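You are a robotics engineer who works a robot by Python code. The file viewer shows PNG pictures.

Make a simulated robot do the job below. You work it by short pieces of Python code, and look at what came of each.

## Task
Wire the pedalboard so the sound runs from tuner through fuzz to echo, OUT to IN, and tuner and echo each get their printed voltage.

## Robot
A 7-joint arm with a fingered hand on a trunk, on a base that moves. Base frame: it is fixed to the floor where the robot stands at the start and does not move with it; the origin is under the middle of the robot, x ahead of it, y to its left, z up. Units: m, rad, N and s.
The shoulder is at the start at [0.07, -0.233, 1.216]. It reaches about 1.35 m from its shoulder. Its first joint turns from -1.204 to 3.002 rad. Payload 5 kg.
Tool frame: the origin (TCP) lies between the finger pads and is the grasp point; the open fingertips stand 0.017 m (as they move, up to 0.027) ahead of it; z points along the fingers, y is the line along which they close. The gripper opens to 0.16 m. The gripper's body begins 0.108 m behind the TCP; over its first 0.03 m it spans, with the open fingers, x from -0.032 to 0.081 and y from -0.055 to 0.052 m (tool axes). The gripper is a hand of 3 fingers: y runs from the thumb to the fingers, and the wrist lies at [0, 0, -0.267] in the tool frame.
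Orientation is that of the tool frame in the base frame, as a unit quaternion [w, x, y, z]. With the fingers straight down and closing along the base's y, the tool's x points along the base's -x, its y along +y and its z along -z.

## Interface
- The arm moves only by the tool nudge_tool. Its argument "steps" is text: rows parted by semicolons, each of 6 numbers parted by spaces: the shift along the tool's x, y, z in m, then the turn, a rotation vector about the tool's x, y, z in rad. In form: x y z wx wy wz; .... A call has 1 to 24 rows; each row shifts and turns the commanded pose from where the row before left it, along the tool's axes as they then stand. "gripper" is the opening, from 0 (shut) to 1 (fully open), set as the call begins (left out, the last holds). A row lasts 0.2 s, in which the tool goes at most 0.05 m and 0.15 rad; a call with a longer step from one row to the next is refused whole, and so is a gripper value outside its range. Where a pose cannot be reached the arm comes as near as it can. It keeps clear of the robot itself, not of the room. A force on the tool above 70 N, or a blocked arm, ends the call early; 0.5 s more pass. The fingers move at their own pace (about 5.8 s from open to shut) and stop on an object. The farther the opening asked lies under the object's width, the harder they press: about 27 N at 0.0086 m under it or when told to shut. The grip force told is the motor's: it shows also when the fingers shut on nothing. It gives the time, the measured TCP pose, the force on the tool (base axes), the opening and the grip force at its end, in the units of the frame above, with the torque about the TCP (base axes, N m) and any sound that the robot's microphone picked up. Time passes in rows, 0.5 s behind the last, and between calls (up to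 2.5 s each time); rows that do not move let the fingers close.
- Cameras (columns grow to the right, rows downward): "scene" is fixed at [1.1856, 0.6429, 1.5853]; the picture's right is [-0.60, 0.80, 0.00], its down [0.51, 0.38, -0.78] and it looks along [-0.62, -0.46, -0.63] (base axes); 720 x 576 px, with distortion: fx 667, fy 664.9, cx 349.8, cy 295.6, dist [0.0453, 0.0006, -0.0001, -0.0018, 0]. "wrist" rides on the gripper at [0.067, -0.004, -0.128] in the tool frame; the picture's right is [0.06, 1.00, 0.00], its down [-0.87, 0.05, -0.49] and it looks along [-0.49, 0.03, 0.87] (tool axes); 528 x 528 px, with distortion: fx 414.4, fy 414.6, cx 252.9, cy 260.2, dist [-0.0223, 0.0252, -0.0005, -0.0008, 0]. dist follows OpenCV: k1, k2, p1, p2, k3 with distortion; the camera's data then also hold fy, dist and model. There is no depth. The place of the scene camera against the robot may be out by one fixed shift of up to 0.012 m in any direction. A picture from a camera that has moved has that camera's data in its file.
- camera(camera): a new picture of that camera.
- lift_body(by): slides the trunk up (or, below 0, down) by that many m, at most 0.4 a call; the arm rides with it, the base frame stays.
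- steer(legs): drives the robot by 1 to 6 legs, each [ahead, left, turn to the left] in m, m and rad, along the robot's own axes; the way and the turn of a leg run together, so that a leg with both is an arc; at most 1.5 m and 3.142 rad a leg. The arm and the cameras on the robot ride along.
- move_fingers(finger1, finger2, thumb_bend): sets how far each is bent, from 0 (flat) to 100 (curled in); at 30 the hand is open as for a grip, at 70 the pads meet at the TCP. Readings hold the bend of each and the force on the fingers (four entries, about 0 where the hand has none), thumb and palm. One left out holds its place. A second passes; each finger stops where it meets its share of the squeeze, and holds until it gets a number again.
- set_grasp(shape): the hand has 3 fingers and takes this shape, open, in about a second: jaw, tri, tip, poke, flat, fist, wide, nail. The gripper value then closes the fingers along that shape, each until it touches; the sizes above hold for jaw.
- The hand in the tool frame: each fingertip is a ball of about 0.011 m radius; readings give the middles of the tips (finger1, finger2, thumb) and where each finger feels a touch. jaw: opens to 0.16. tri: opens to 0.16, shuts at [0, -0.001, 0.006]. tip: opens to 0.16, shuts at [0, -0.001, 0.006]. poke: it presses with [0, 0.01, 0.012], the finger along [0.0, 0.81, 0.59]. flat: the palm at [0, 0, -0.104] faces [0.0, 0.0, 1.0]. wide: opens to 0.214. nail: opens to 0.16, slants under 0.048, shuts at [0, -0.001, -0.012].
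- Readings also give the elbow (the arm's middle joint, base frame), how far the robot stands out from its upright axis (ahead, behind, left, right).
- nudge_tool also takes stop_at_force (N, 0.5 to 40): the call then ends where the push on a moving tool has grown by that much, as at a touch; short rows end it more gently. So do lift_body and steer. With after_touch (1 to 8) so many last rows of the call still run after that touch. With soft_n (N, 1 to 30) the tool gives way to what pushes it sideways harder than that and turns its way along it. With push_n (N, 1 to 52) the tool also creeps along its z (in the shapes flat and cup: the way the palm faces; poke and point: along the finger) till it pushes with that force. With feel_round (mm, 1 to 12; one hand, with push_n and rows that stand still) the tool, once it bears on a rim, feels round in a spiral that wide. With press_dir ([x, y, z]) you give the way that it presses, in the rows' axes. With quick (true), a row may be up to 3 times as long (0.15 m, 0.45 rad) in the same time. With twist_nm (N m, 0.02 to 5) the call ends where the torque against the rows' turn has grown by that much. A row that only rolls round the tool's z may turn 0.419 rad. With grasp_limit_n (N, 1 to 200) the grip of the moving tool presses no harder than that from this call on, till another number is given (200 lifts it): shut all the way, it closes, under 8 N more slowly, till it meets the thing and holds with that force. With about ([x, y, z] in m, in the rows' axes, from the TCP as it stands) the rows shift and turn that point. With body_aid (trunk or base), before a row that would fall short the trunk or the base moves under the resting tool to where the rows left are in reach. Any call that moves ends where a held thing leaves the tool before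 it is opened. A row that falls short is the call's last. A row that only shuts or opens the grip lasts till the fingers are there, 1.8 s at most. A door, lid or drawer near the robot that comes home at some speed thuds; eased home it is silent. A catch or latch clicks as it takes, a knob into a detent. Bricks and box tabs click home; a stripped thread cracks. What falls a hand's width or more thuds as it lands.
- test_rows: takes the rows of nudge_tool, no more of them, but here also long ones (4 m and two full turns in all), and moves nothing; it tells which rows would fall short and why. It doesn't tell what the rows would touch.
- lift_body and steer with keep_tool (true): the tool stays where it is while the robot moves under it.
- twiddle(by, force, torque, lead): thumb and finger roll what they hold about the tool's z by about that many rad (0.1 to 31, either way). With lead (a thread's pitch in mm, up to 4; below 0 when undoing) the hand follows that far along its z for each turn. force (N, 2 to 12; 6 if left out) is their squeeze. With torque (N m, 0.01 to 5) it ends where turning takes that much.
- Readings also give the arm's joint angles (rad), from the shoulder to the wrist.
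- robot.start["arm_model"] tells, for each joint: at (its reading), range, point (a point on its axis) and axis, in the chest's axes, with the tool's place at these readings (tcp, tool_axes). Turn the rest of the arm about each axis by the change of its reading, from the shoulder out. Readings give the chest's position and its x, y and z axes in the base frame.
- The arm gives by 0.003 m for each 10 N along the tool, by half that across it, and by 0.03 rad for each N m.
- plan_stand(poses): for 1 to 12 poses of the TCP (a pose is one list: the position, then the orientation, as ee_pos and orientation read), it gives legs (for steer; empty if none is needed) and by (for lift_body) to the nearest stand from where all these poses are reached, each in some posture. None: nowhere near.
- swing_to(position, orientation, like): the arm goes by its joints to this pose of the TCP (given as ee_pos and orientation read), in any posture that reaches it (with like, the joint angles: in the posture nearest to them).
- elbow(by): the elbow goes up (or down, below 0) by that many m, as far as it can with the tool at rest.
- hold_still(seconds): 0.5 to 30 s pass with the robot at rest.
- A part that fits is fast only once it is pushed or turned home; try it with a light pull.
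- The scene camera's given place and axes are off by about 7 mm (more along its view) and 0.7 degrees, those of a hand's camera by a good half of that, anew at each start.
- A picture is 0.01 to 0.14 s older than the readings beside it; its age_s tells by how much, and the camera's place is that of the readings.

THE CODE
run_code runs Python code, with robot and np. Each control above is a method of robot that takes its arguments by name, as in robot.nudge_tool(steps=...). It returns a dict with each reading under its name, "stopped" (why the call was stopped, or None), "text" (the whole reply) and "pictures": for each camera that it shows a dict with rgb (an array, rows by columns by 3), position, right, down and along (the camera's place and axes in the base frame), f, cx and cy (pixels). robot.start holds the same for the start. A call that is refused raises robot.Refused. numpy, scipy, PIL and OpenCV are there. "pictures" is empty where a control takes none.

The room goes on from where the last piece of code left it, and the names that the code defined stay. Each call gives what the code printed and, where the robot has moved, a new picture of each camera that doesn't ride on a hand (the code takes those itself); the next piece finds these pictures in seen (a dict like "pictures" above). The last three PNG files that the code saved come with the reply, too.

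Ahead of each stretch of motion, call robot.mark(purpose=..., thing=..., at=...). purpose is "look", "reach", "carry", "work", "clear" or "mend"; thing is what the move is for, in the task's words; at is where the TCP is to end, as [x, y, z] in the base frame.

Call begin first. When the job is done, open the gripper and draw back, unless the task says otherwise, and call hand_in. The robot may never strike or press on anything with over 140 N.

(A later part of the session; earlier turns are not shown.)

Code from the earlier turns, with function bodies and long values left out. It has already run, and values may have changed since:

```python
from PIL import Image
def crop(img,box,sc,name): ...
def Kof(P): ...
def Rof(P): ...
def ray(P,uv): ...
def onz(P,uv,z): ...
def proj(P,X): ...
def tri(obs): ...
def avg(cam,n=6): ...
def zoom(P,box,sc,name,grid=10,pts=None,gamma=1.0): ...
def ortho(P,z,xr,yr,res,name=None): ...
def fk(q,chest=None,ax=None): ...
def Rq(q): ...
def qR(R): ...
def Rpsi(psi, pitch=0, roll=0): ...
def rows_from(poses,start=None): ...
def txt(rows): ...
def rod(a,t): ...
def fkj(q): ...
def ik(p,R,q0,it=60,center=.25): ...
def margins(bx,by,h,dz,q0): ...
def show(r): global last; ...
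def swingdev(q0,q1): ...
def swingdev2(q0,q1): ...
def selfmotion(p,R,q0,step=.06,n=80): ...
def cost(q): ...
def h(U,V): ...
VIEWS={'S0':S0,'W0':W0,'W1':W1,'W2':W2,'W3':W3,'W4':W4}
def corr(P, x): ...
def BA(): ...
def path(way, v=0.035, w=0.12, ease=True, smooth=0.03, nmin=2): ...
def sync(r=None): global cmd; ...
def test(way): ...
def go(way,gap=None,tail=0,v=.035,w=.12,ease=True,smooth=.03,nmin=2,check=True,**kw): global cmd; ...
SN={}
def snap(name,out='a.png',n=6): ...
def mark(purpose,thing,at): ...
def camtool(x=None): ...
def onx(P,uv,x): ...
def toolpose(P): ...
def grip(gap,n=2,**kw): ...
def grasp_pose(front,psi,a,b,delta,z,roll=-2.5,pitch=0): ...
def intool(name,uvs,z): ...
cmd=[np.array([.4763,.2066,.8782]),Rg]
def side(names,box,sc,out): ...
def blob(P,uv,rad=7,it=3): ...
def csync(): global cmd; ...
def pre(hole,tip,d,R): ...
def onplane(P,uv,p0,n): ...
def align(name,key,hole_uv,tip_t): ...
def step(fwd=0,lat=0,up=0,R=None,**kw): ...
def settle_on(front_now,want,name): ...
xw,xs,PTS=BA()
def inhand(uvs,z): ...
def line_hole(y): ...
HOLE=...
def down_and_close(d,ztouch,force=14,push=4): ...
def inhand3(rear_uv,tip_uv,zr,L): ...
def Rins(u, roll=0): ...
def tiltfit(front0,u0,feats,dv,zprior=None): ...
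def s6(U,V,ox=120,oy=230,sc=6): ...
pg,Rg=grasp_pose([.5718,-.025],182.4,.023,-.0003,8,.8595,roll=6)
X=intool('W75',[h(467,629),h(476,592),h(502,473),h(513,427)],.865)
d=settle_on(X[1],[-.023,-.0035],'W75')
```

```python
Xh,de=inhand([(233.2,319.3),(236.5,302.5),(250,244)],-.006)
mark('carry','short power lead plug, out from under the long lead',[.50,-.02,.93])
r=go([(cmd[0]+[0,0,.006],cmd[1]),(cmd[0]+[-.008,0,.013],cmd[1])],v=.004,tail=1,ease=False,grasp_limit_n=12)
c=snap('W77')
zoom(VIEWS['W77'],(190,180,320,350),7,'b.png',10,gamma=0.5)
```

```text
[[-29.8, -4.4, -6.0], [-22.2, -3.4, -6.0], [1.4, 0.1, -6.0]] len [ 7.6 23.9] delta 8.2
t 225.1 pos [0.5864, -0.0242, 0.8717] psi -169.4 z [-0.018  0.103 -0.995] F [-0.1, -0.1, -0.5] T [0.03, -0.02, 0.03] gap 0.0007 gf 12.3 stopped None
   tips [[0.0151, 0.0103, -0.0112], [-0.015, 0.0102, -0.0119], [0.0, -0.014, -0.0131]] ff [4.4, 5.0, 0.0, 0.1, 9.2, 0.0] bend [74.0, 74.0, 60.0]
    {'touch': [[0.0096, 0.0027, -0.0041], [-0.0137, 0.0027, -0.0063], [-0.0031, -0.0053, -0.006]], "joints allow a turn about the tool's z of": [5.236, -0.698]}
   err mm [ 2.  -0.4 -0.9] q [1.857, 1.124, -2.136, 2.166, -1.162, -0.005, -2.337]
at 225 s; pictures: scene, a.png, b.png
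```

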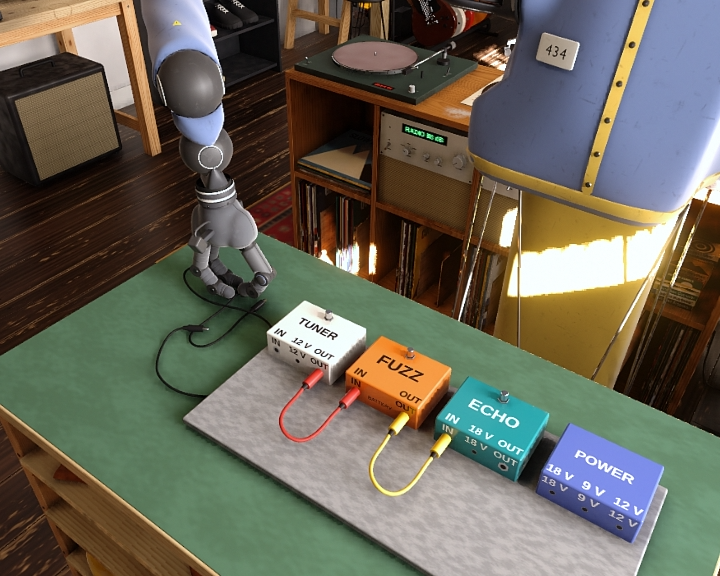

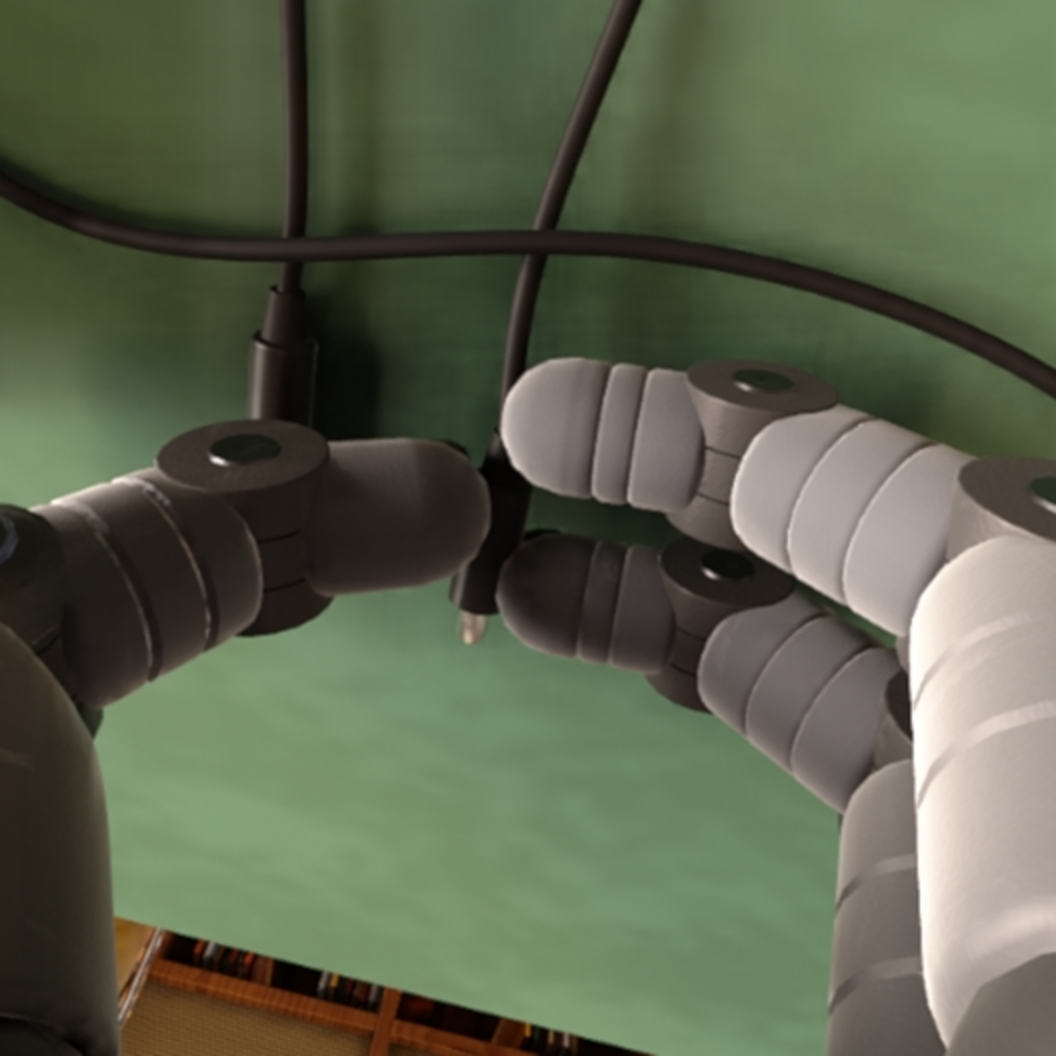

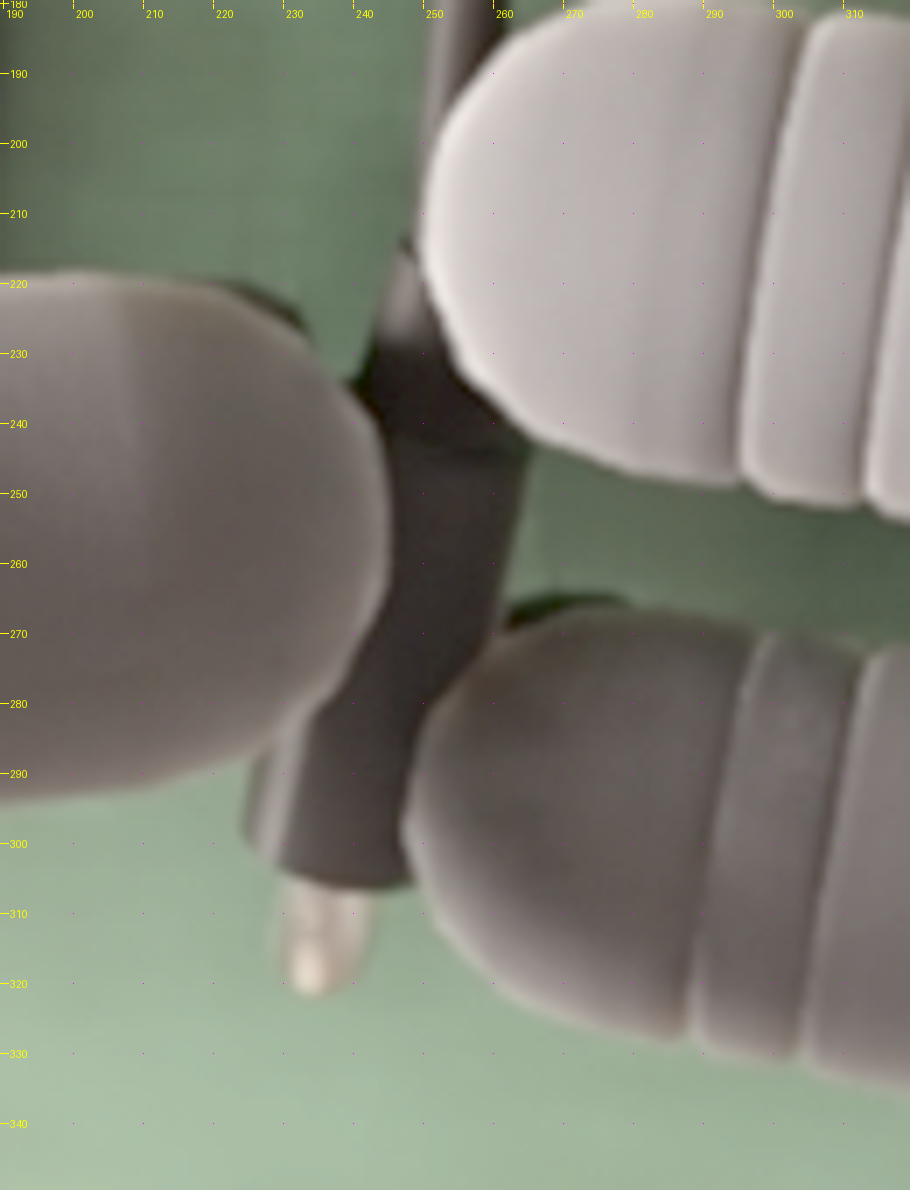

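```python
way=[(np.array([.545,-.024,.880]),Rpsi(190,10,4)),(np.array([.505,-.024,.905]),Rpsi(190,22,0))]
print(test(way+[(np.array([.49,-.02,1.0]),Rpsi(190,22,0)),(np.array([.52,0,1.10]),Rpsi(190,10,0))]))
r=go(way,v=.012,tail=1)
c=snap('W78')
Image.fromarray(SN['W78']['rgb']).crop((130,220,320,410)).resize((1140,1140),Image.BICUBIC).save('b.png')
```

```text
every row is in reach
t 227.5 pos [0.5049, -0.0237, 0.9047] psi -169.9 z [-0.369 -0.064 -0.927] F [0.0, 0.1, 0.1] T [0.0, 0.01, 0.02] gap 0.0007 gf 12.1 stopped None
   tips [[0.0151, 0.0103, -0.0112], [-0.015, 0.0102, -0.0119], [0.0, -0.014, -0.0131]] ff [4.5, 5.2, 0.0, 0.1, 9.2, 0.1] bend [74.0, 74.0, 60.0]
    {'touch': [[0.0094, 0.003, -0.0041], [-0.0132, 0.0031, -0.0066], [-0.0038, -0.0057, -0.0068]], "joints allow a turn about the tool's z of": [5.236, -0.698]}
   err mm [-0.1  0.3 -0.3] q [1.941, 0.944, -2.239, 2.161, -1.365, 0.29, -2.208]
at 228 s; pictures: scene, a.png, b.png
```

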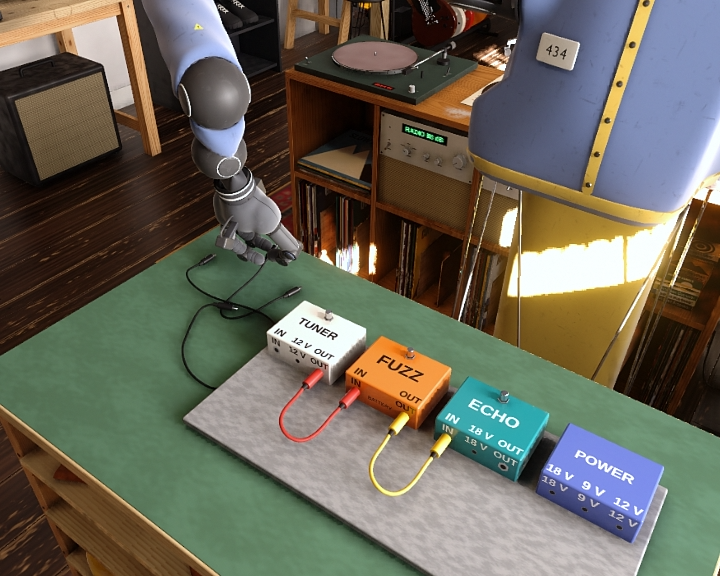

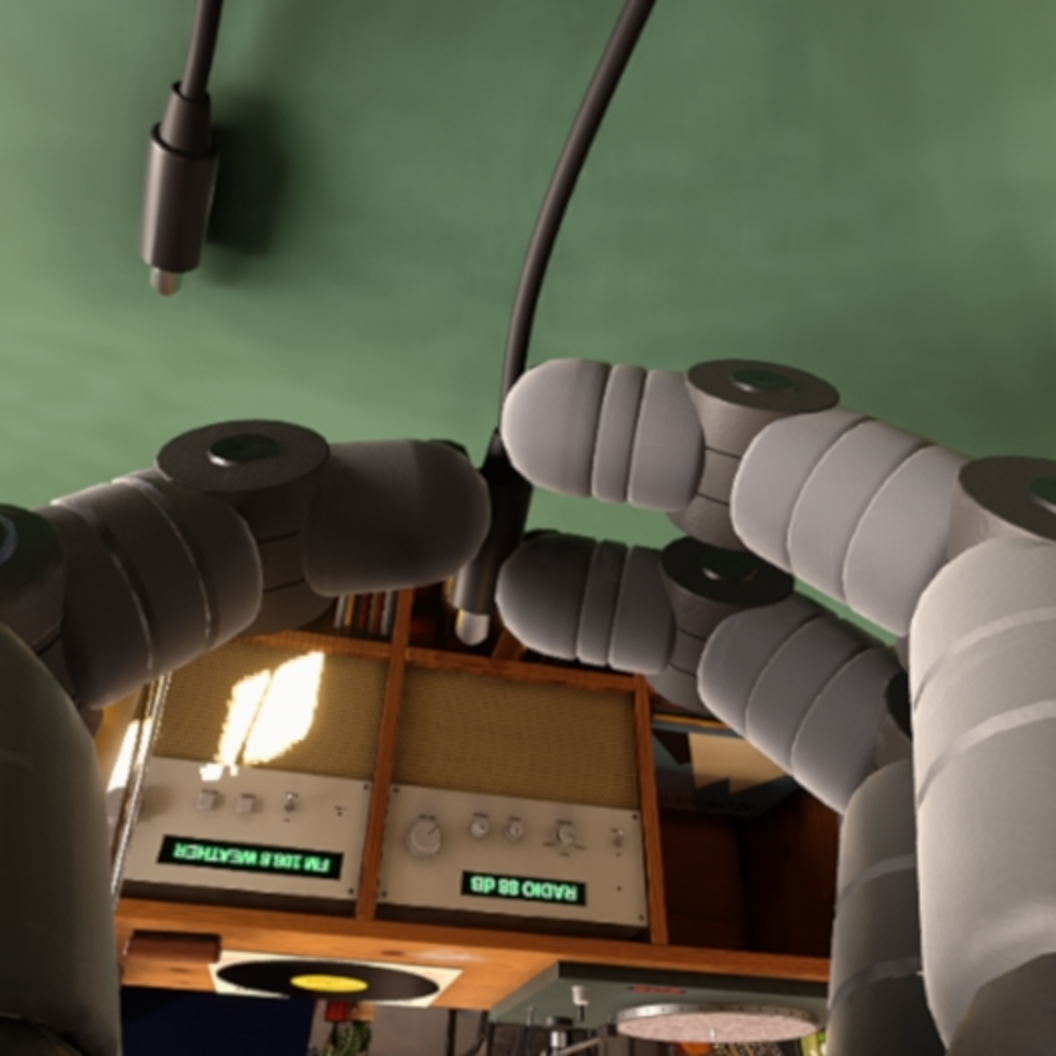

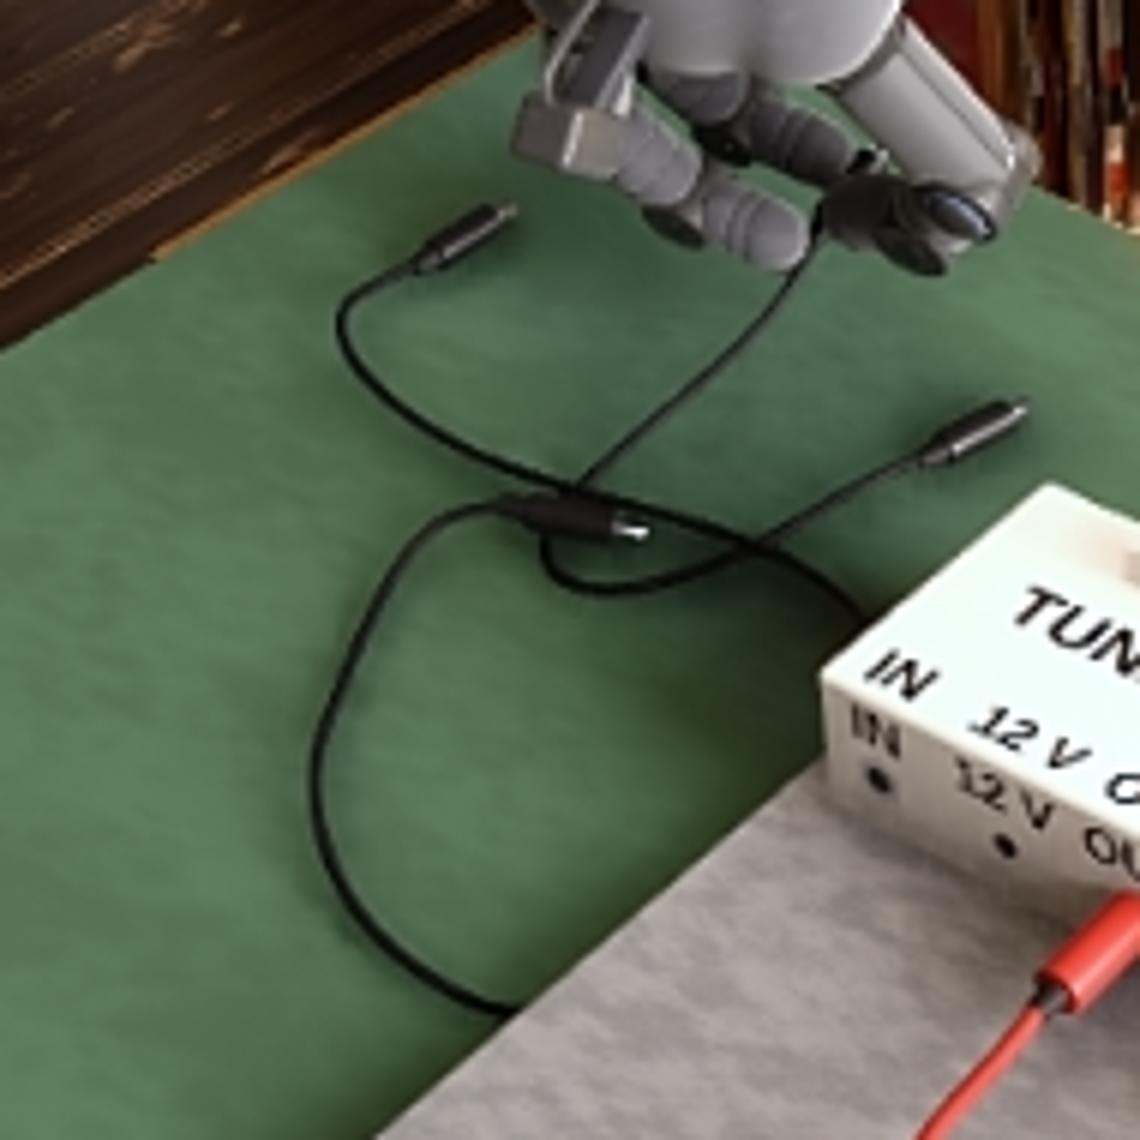

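```python
way=[(np.array([.495,-.022,.94]),Rpsi(190,22,0)),(np.array([.49,-.015,.985]),Rpsi(190,20,0))]
r=go(way,v=.014,tail=1)
c=snap('W79')
Image.fromarray(SN['W79']['rgb']).crop((130,200,340,410)).resize((1260,1260),Image.BICUBIC).save('b.png')
```

```text
t 231.1 pos [0.4908, -0.0148, 0.9847] psi -170.0 z [-0.341 -0.059 -0.938] F [-0.4, 0.9, -0.2] T [-0.01, 0.0, -0.01] gap 0.0007 gf 11.6 stopped None
   tips [[0.0151, 0.0103, -0.0112], [-0.015, 0.0102, -0.0119], [0.0, -0.014, -0.0131]] ff [4.4, 5.3, 0.1, 0.0, 9.3, 0.0] bend [74.0, 74.0, 60.0]
    {'touch': [[0.0096, 0.0029, -0.0042], [-0.013, 0.0032, -0.0072], [-0.0023, -0.005, -0.0064]], "joints allow a turn about the tool's z of": [5.061, -0.873]}
   err mm [ 0.8  0.2 -0.3] q [2.115, 0.96, -2.248, 2.262, -1.398, 0.391, -2.15]
at 231 s; pictures: scene, a.png, b.png
```

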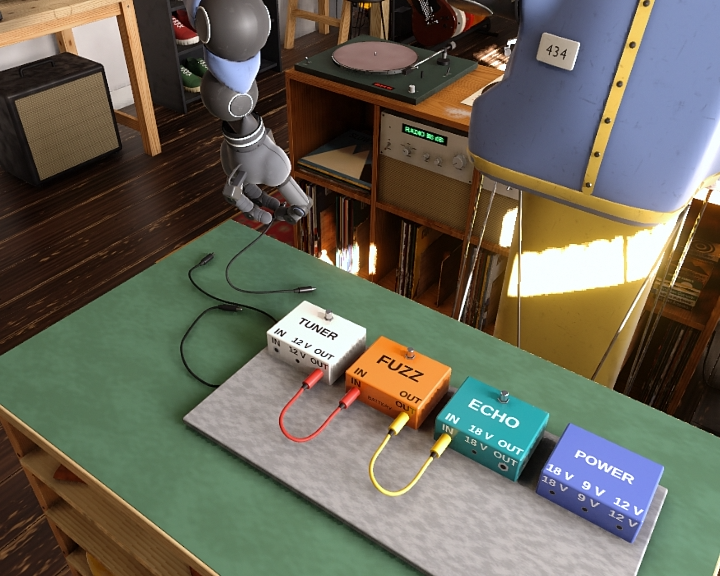

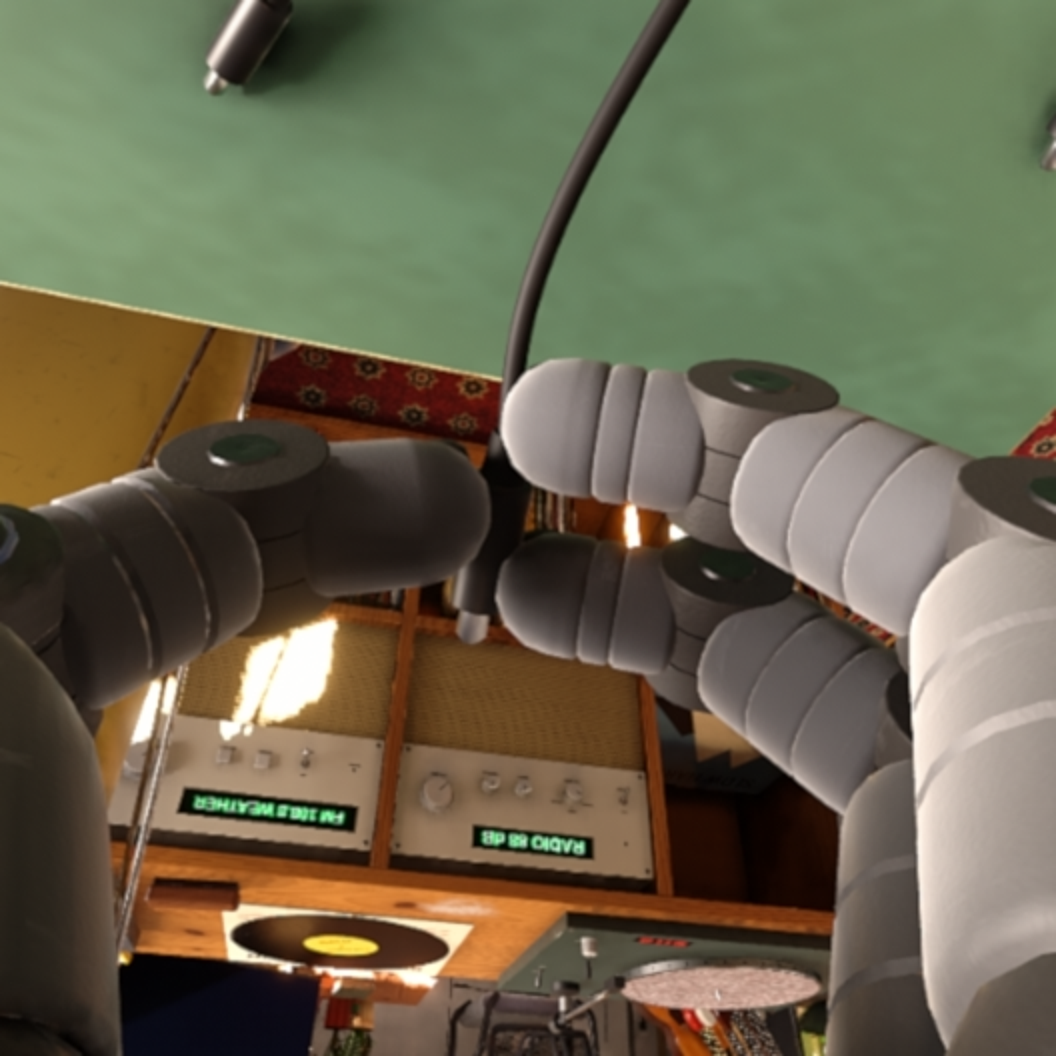

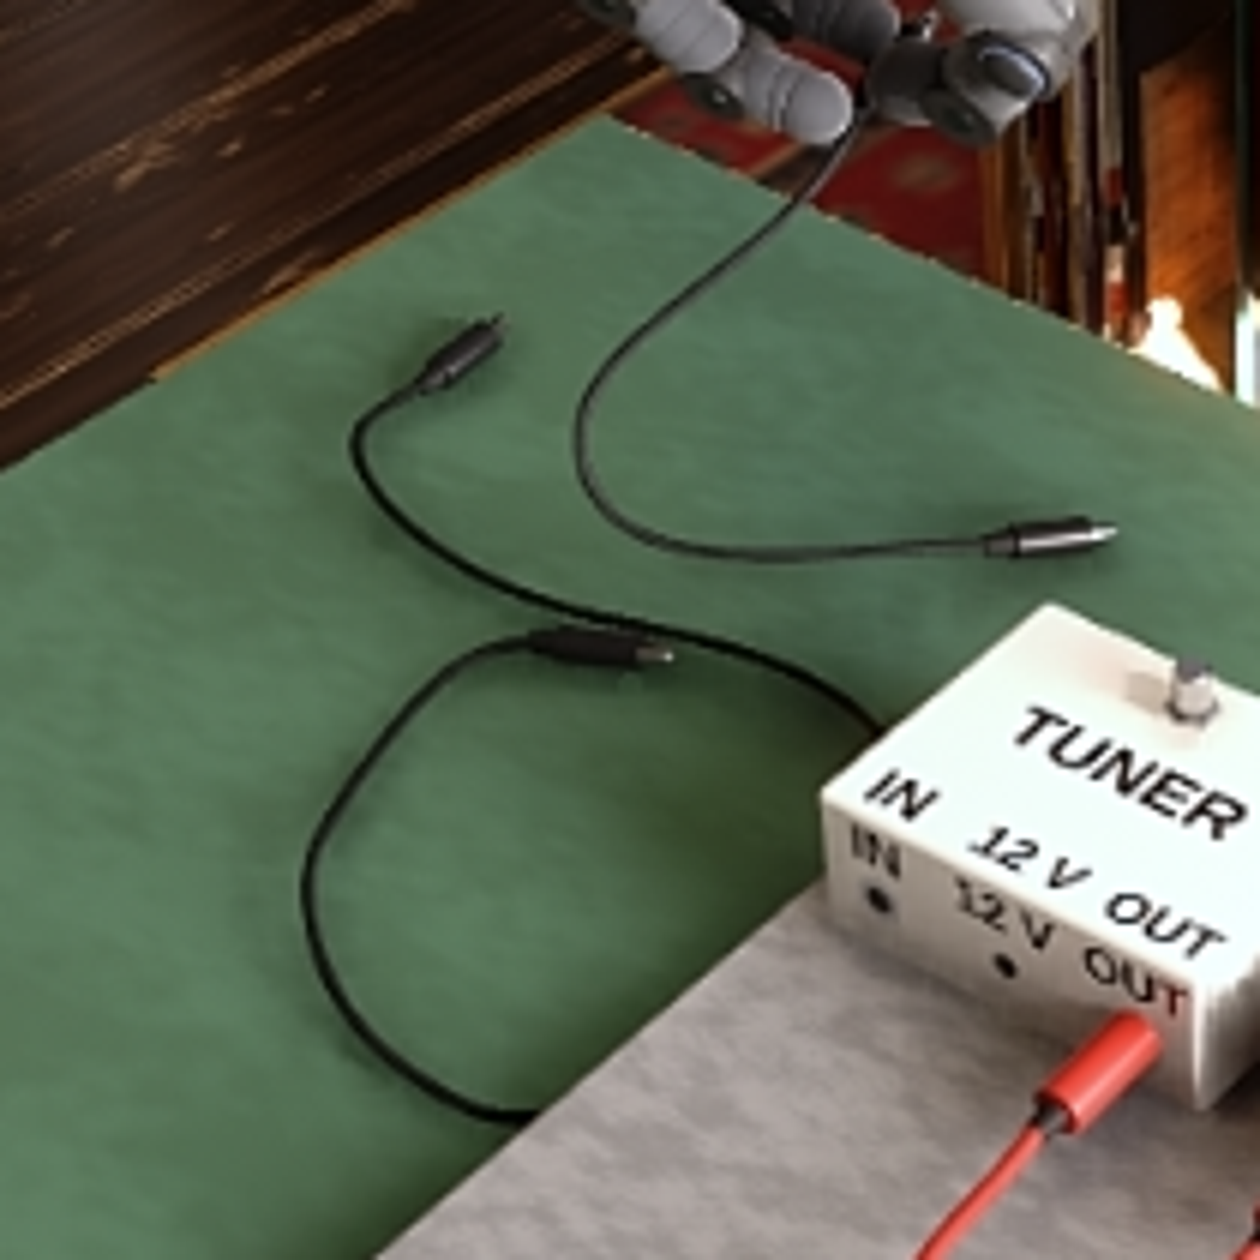

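```python
way=[(np.array([.505,.005,1.10]),Rpsi(190,12,0)),(np.array([.56,.035,1.19]),Rpsi(190,4,0)),(np.array([.68,.16,1.225]),Rpsi(190,0,0)),(np.array([.715,.40,1.215]),Rpsi(190,0,-3)),(np.array([.70,.545,1.175]),Rpsi(190,0,-5))]
print(test(way))
mark('carry','short power lead plug to echo 18 V',[.70,.4645,.888])
r=go(way,v=.03,tail=1,smooth=.06)
c=snap('W80')
Image.fromarray(SN['W80']['rgb']).resize((1440,1152),Image.BICUBIC).save('b.png')
```

```text
every row is in reach
t 234.7 pos [0.6739, 0.1725, 1.2205] psi -169.9 z [-0.002 -0.004 -1.   ] F [0.1, -0.2, 0.3] T [-0.02, 0.01, -0.02] gap 0.0007 gf 11.7 stopped None
   tips [[0.0151, 0.0103, -0.0112], [-0.015, 0.0102, -0.0119], [0.0, -0.014, -0.0131]] ff [4.3, 5.2, 0.0, 0.0, 9.4, 0.1] bend [74.0, 74.0, 60.0]
    {'touch': [[0.0096, 0.002, -0.0046], [-0.0129, 0.0027, -0.0077], [-0.0027, -0.0051, -0.0055]], "joints allow a turn about the tool's z of": [4.887, -1.047]}
t 238.1 pos [0.701, 0.5437, 1.1738] psi -170.0 z [ 0.011 -0.079 -0.997] F [-0.7, 0.7, -1.0] T [-0.04, -0.01, 0.03] gap 0.0007 gf 12.3 stopped None
   tips [[0.0151, 0.0103, -0.0112], [-0.015, 0.0102, -0.0119], [0.0, -0.014, -0.0131]] ff [4.6, 5.3, 0.0, 0.0, 9.4, 0.1] bend [74.0, 74.0, 60.0]
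    {'touch': [[0.0091, 0.0019, -0.0032], [-0.0128, 0.0029, -0.0073], [-0.003, -0.0054, -0.0051]], "joints allow a turn about the tool's z of": [4.712, -1.571]}
   err mm [ 1.  -1.3 -1.2] q [2.225, -0.04, -1.948, 1.611, -1.229, 0.616, -1.707]
at 239 s; pictures: scene, a.png, b.png
```

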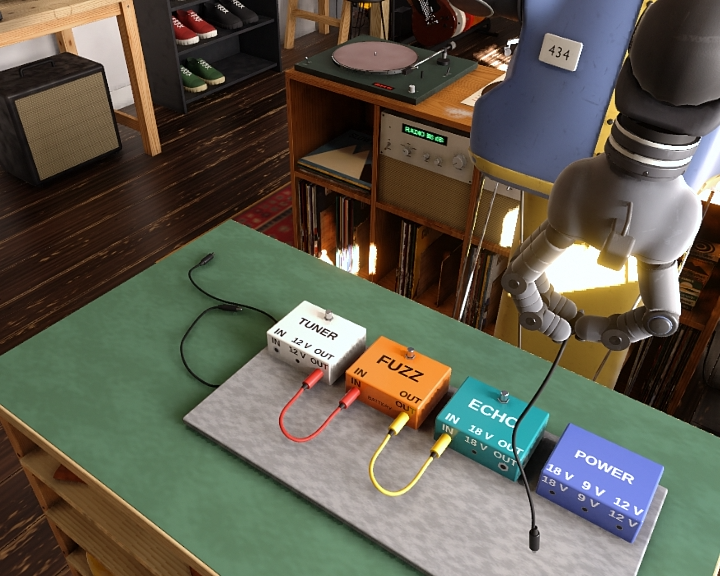

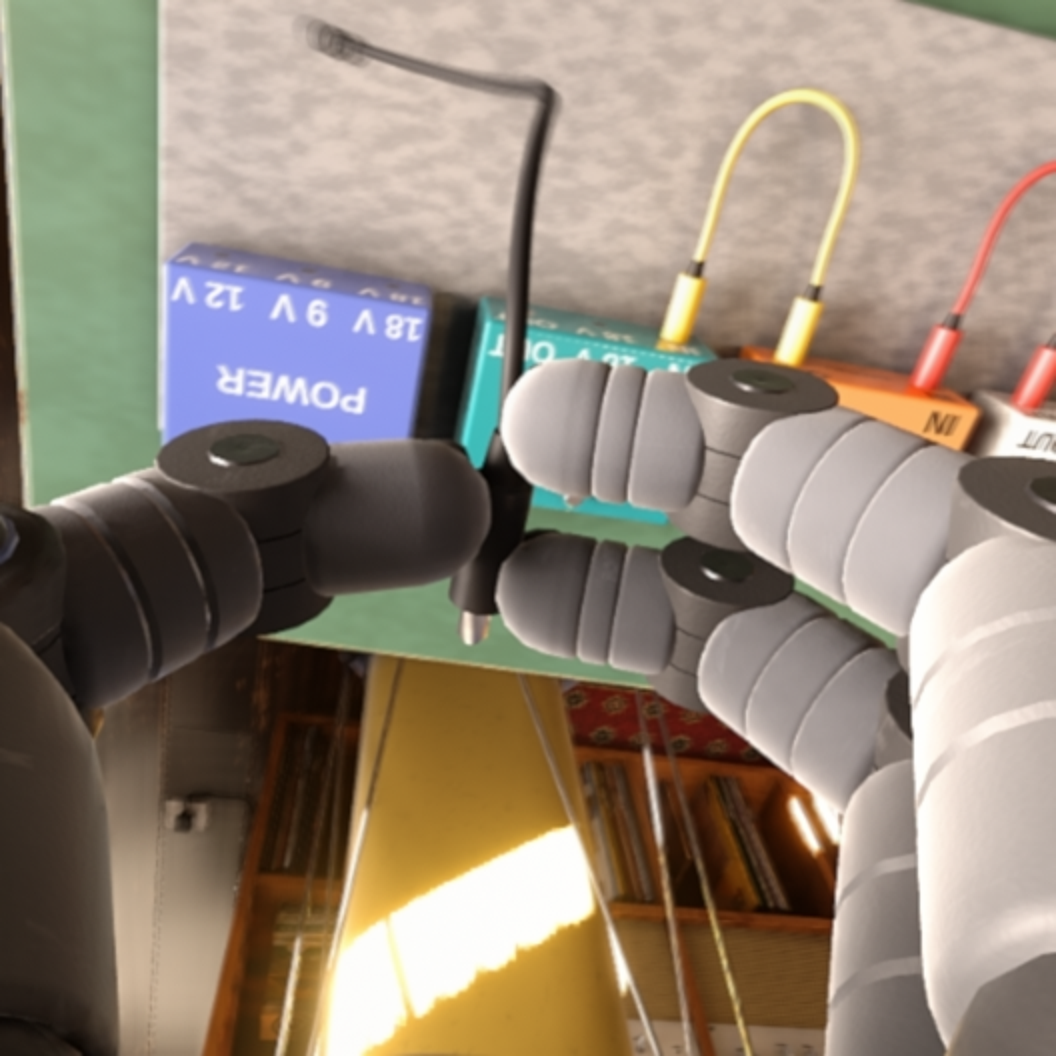

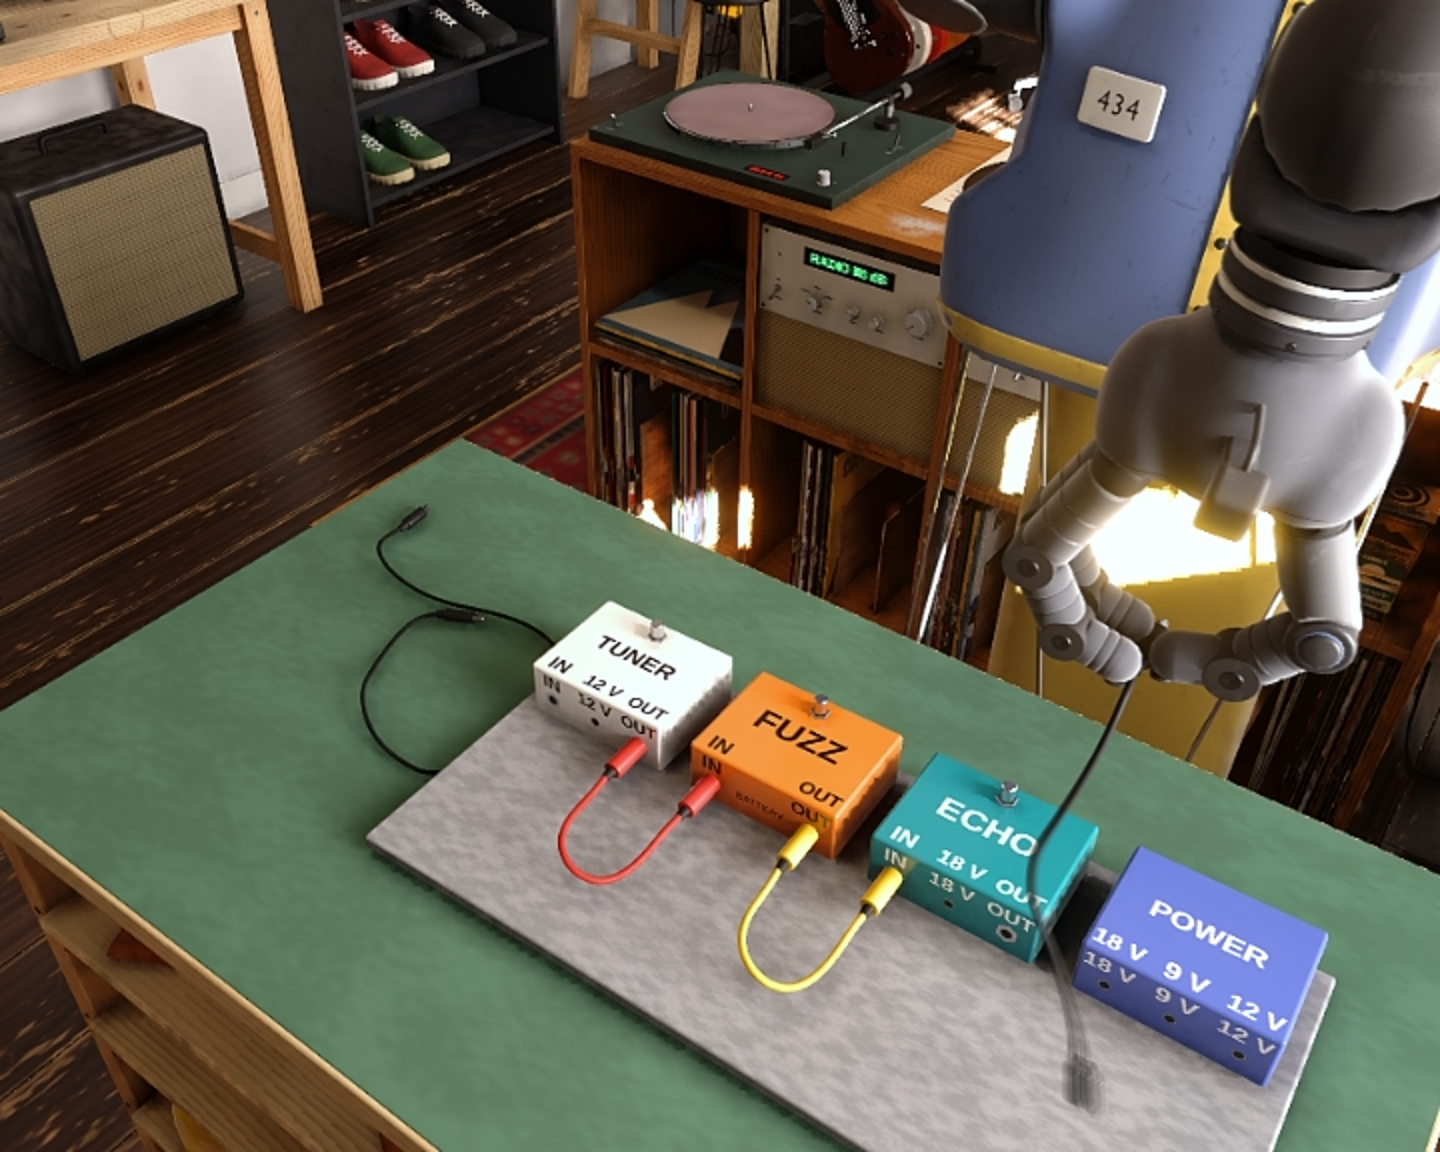

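```python
c=snap('W81');S=corr(SN['W81'],xs)
Image.fromarray(SN['W81']['rgb']).resize((1440,1152),Image.BICUBIC).save('b.png')
```

```text
at 241 s; pictures: a.png, b.png
```

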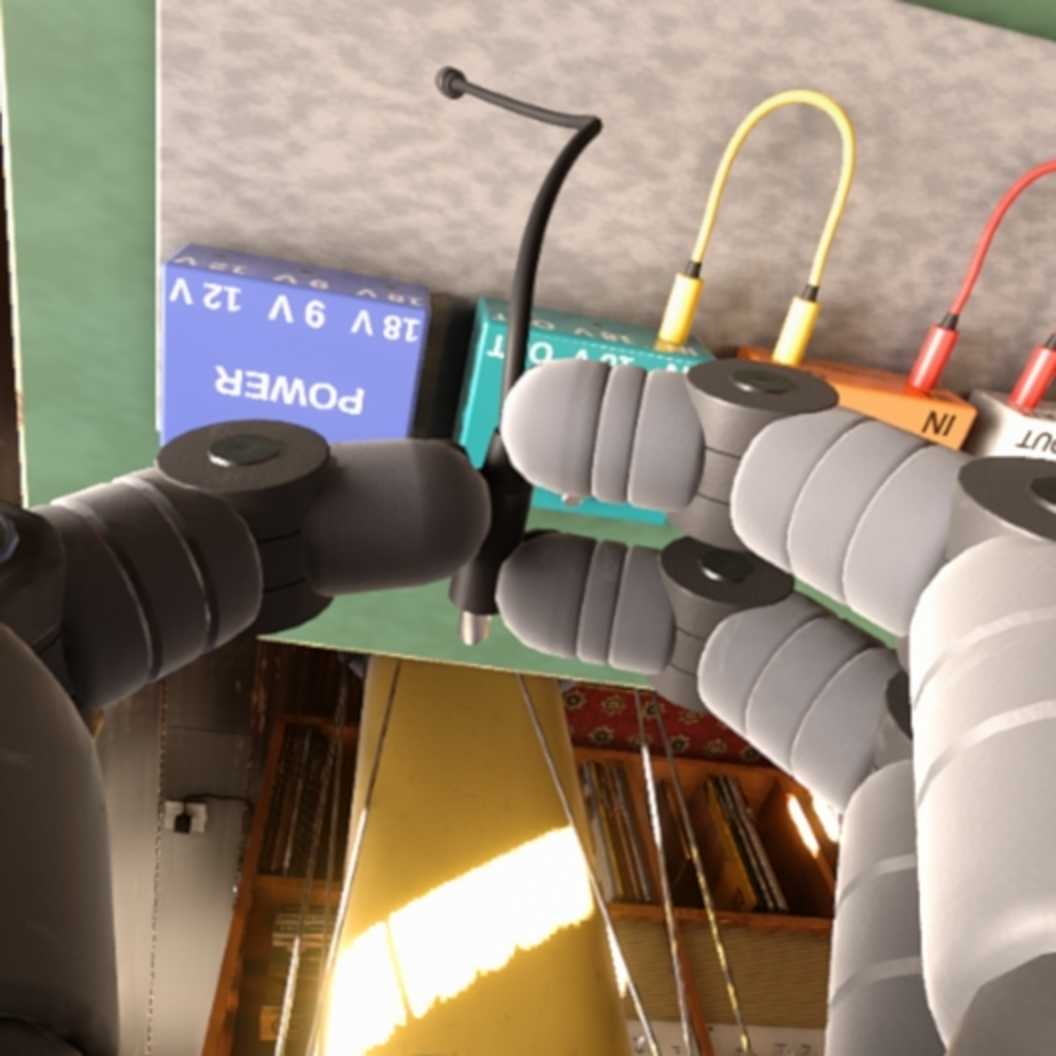

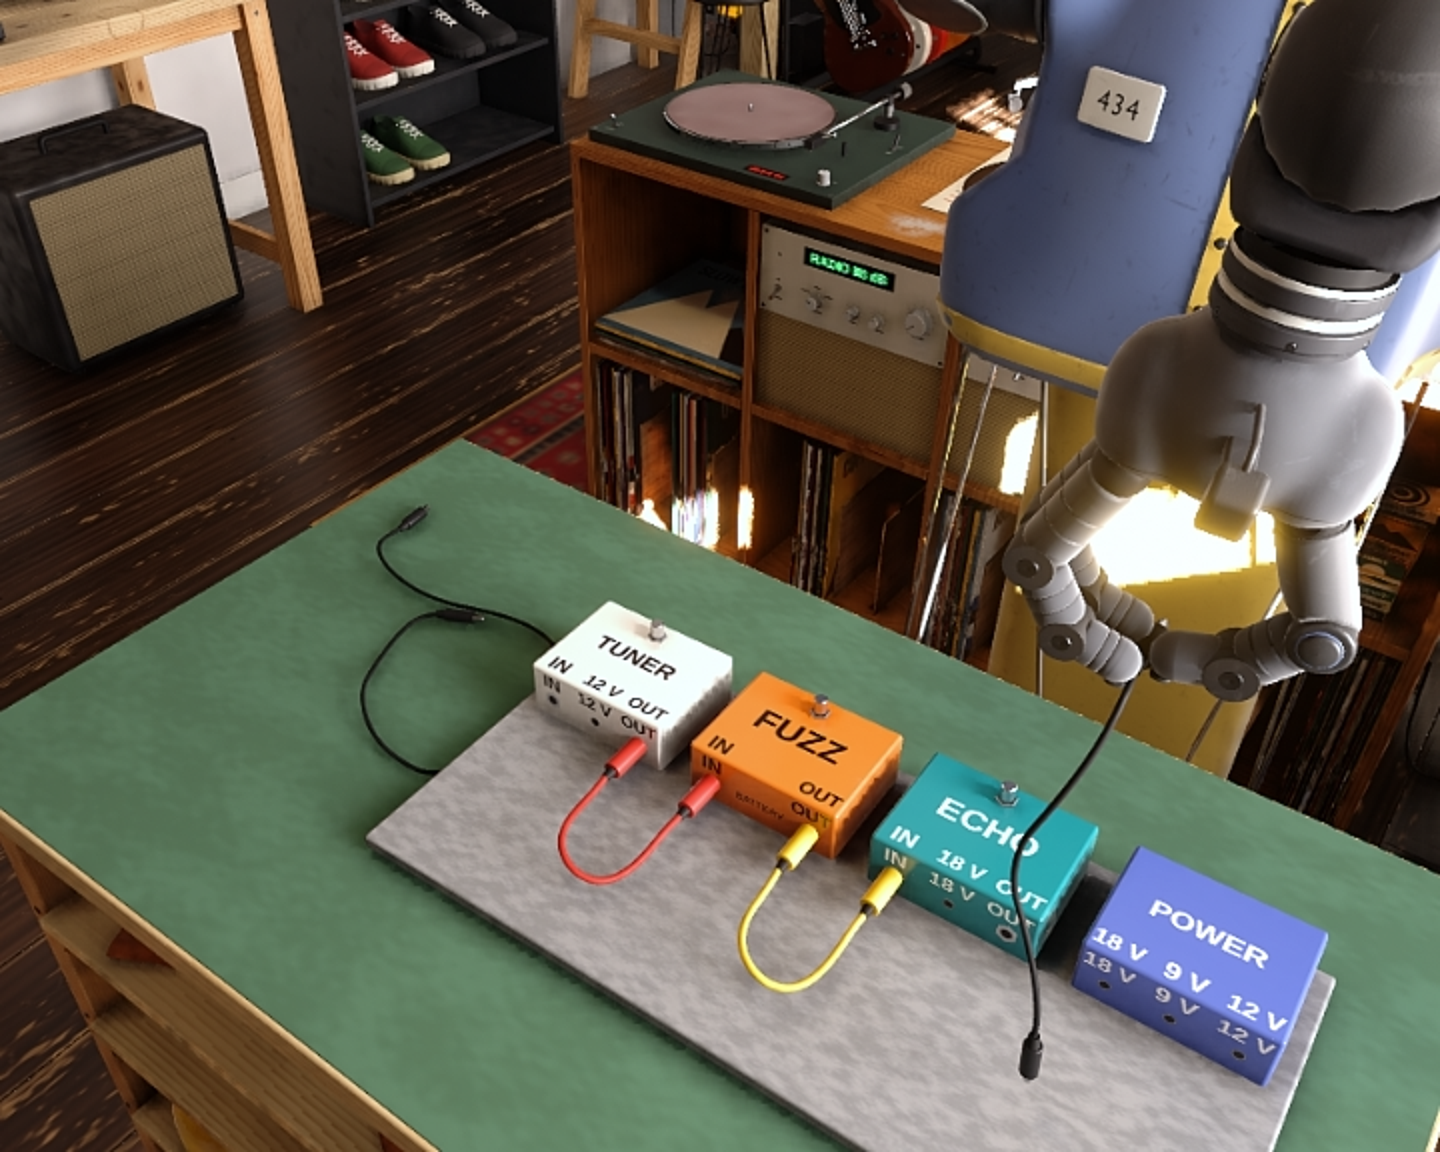

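```python
print(tri([(c,h(447,81)),(S,h(1029,1072))]),tri([(c,h(460,86)),(S,h(1034,1035))]),tri([(c,h(596,125)),(S,h(1020,855))]))
```

```text
(array([0.753 , 0.5586, 0.9146]), [0.0009, 0.0009]) (array([0.7533, 0.5551, 0.9481]), [0.0016, 0.0016]) (array([0.7564, 0.5265, 1.0797]), [0.0016, 0.0016])
at 241 s; pictures: none, as the robot has not moved
```

```python
tp,tR=toolpose(VIEWS['W76'])
X76=intool('W76',[(233.2,319.3),(236.5,302.5),(250,244)],.865)
Xh,de=inhand([h(474,640),h(478,606),h(501,486)],-.0057)
u=Xh[2]-Xh[0];u/=np.linalg.norm(u);tip=Xh[0]
Ri=Rins(u,-10);pp=pre(HOLE['eP'],tip,.008,Ri);print(pp)
way=[(np.array([.688,.553,1.138]),Rpsi(190,0,-5)),(np.array([.722,.532,1.08]),Rpsi(190,0,-6)),(np.array([.74,.50,1.0]),Rpsi(189,0,-8)),(pp+[.022,.008,.045],Ri)]
r=go(way,v=.017,tail=1,smooth=.06)
c=snap('W82')
Image.fromarray(SN['W82']['rgb']).crop((350,336,690,576)).resize((1360,960),Image.BICUBIC).save('b.png')
```

```text
[ 0.5616 -0.0257  0.865 ] [-30.5  -4.3  -5. ]
[ 0.5694 -0.0252  0.865 ] [-22.8  -3.4  -5.1]
[ 0.5936 -0.0244  0.865 ] [ 1.2  0.2 -5.4]
heading 182.4 len [ 7.7 24.3]
[[-30.1, -3.1, -5.7], [-22.5, -2.6, -5.7], [1.8, 0.2, -5.7]] len [ 7.7 24.4] delta 5.8
[0.6997 0.4637 0.8879]
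t 245.4 pos [0.7222, 0.4731, 0.9324] psi -172.7 z [ 0.001 -0.176 -0.984] F [1.3, 0.3, -0.3] T [-0.01, -0.01, 0.01] gap 0.0007 gf 12.4 stopped None
   tips [[0.0151, 0.0103, -0.0112], [-0.015, 0.0102, -0.0119], [0.0, -0.014, -0.0131]] ff [4.0, 5.1, 0.0, 0.0, 9.5, 0.0] bend [74.0, 74.0, 60.0]
    {'touch': [[0.0089, 0.002, -0.0027], [-0.0128, 0.0027, -0.0071], [-0.0038, -0.0049, -0.0062]], "joints allow a turn about the tool's z of": [4.712, -1.571]}
   err mm [ 0.5  1.4 -0.5] q [1.963, -0.052, -2.145, 1.644, -1.131, 0.351, -1.644]
at 245 s; pictures: scene, a.png, b.png
```

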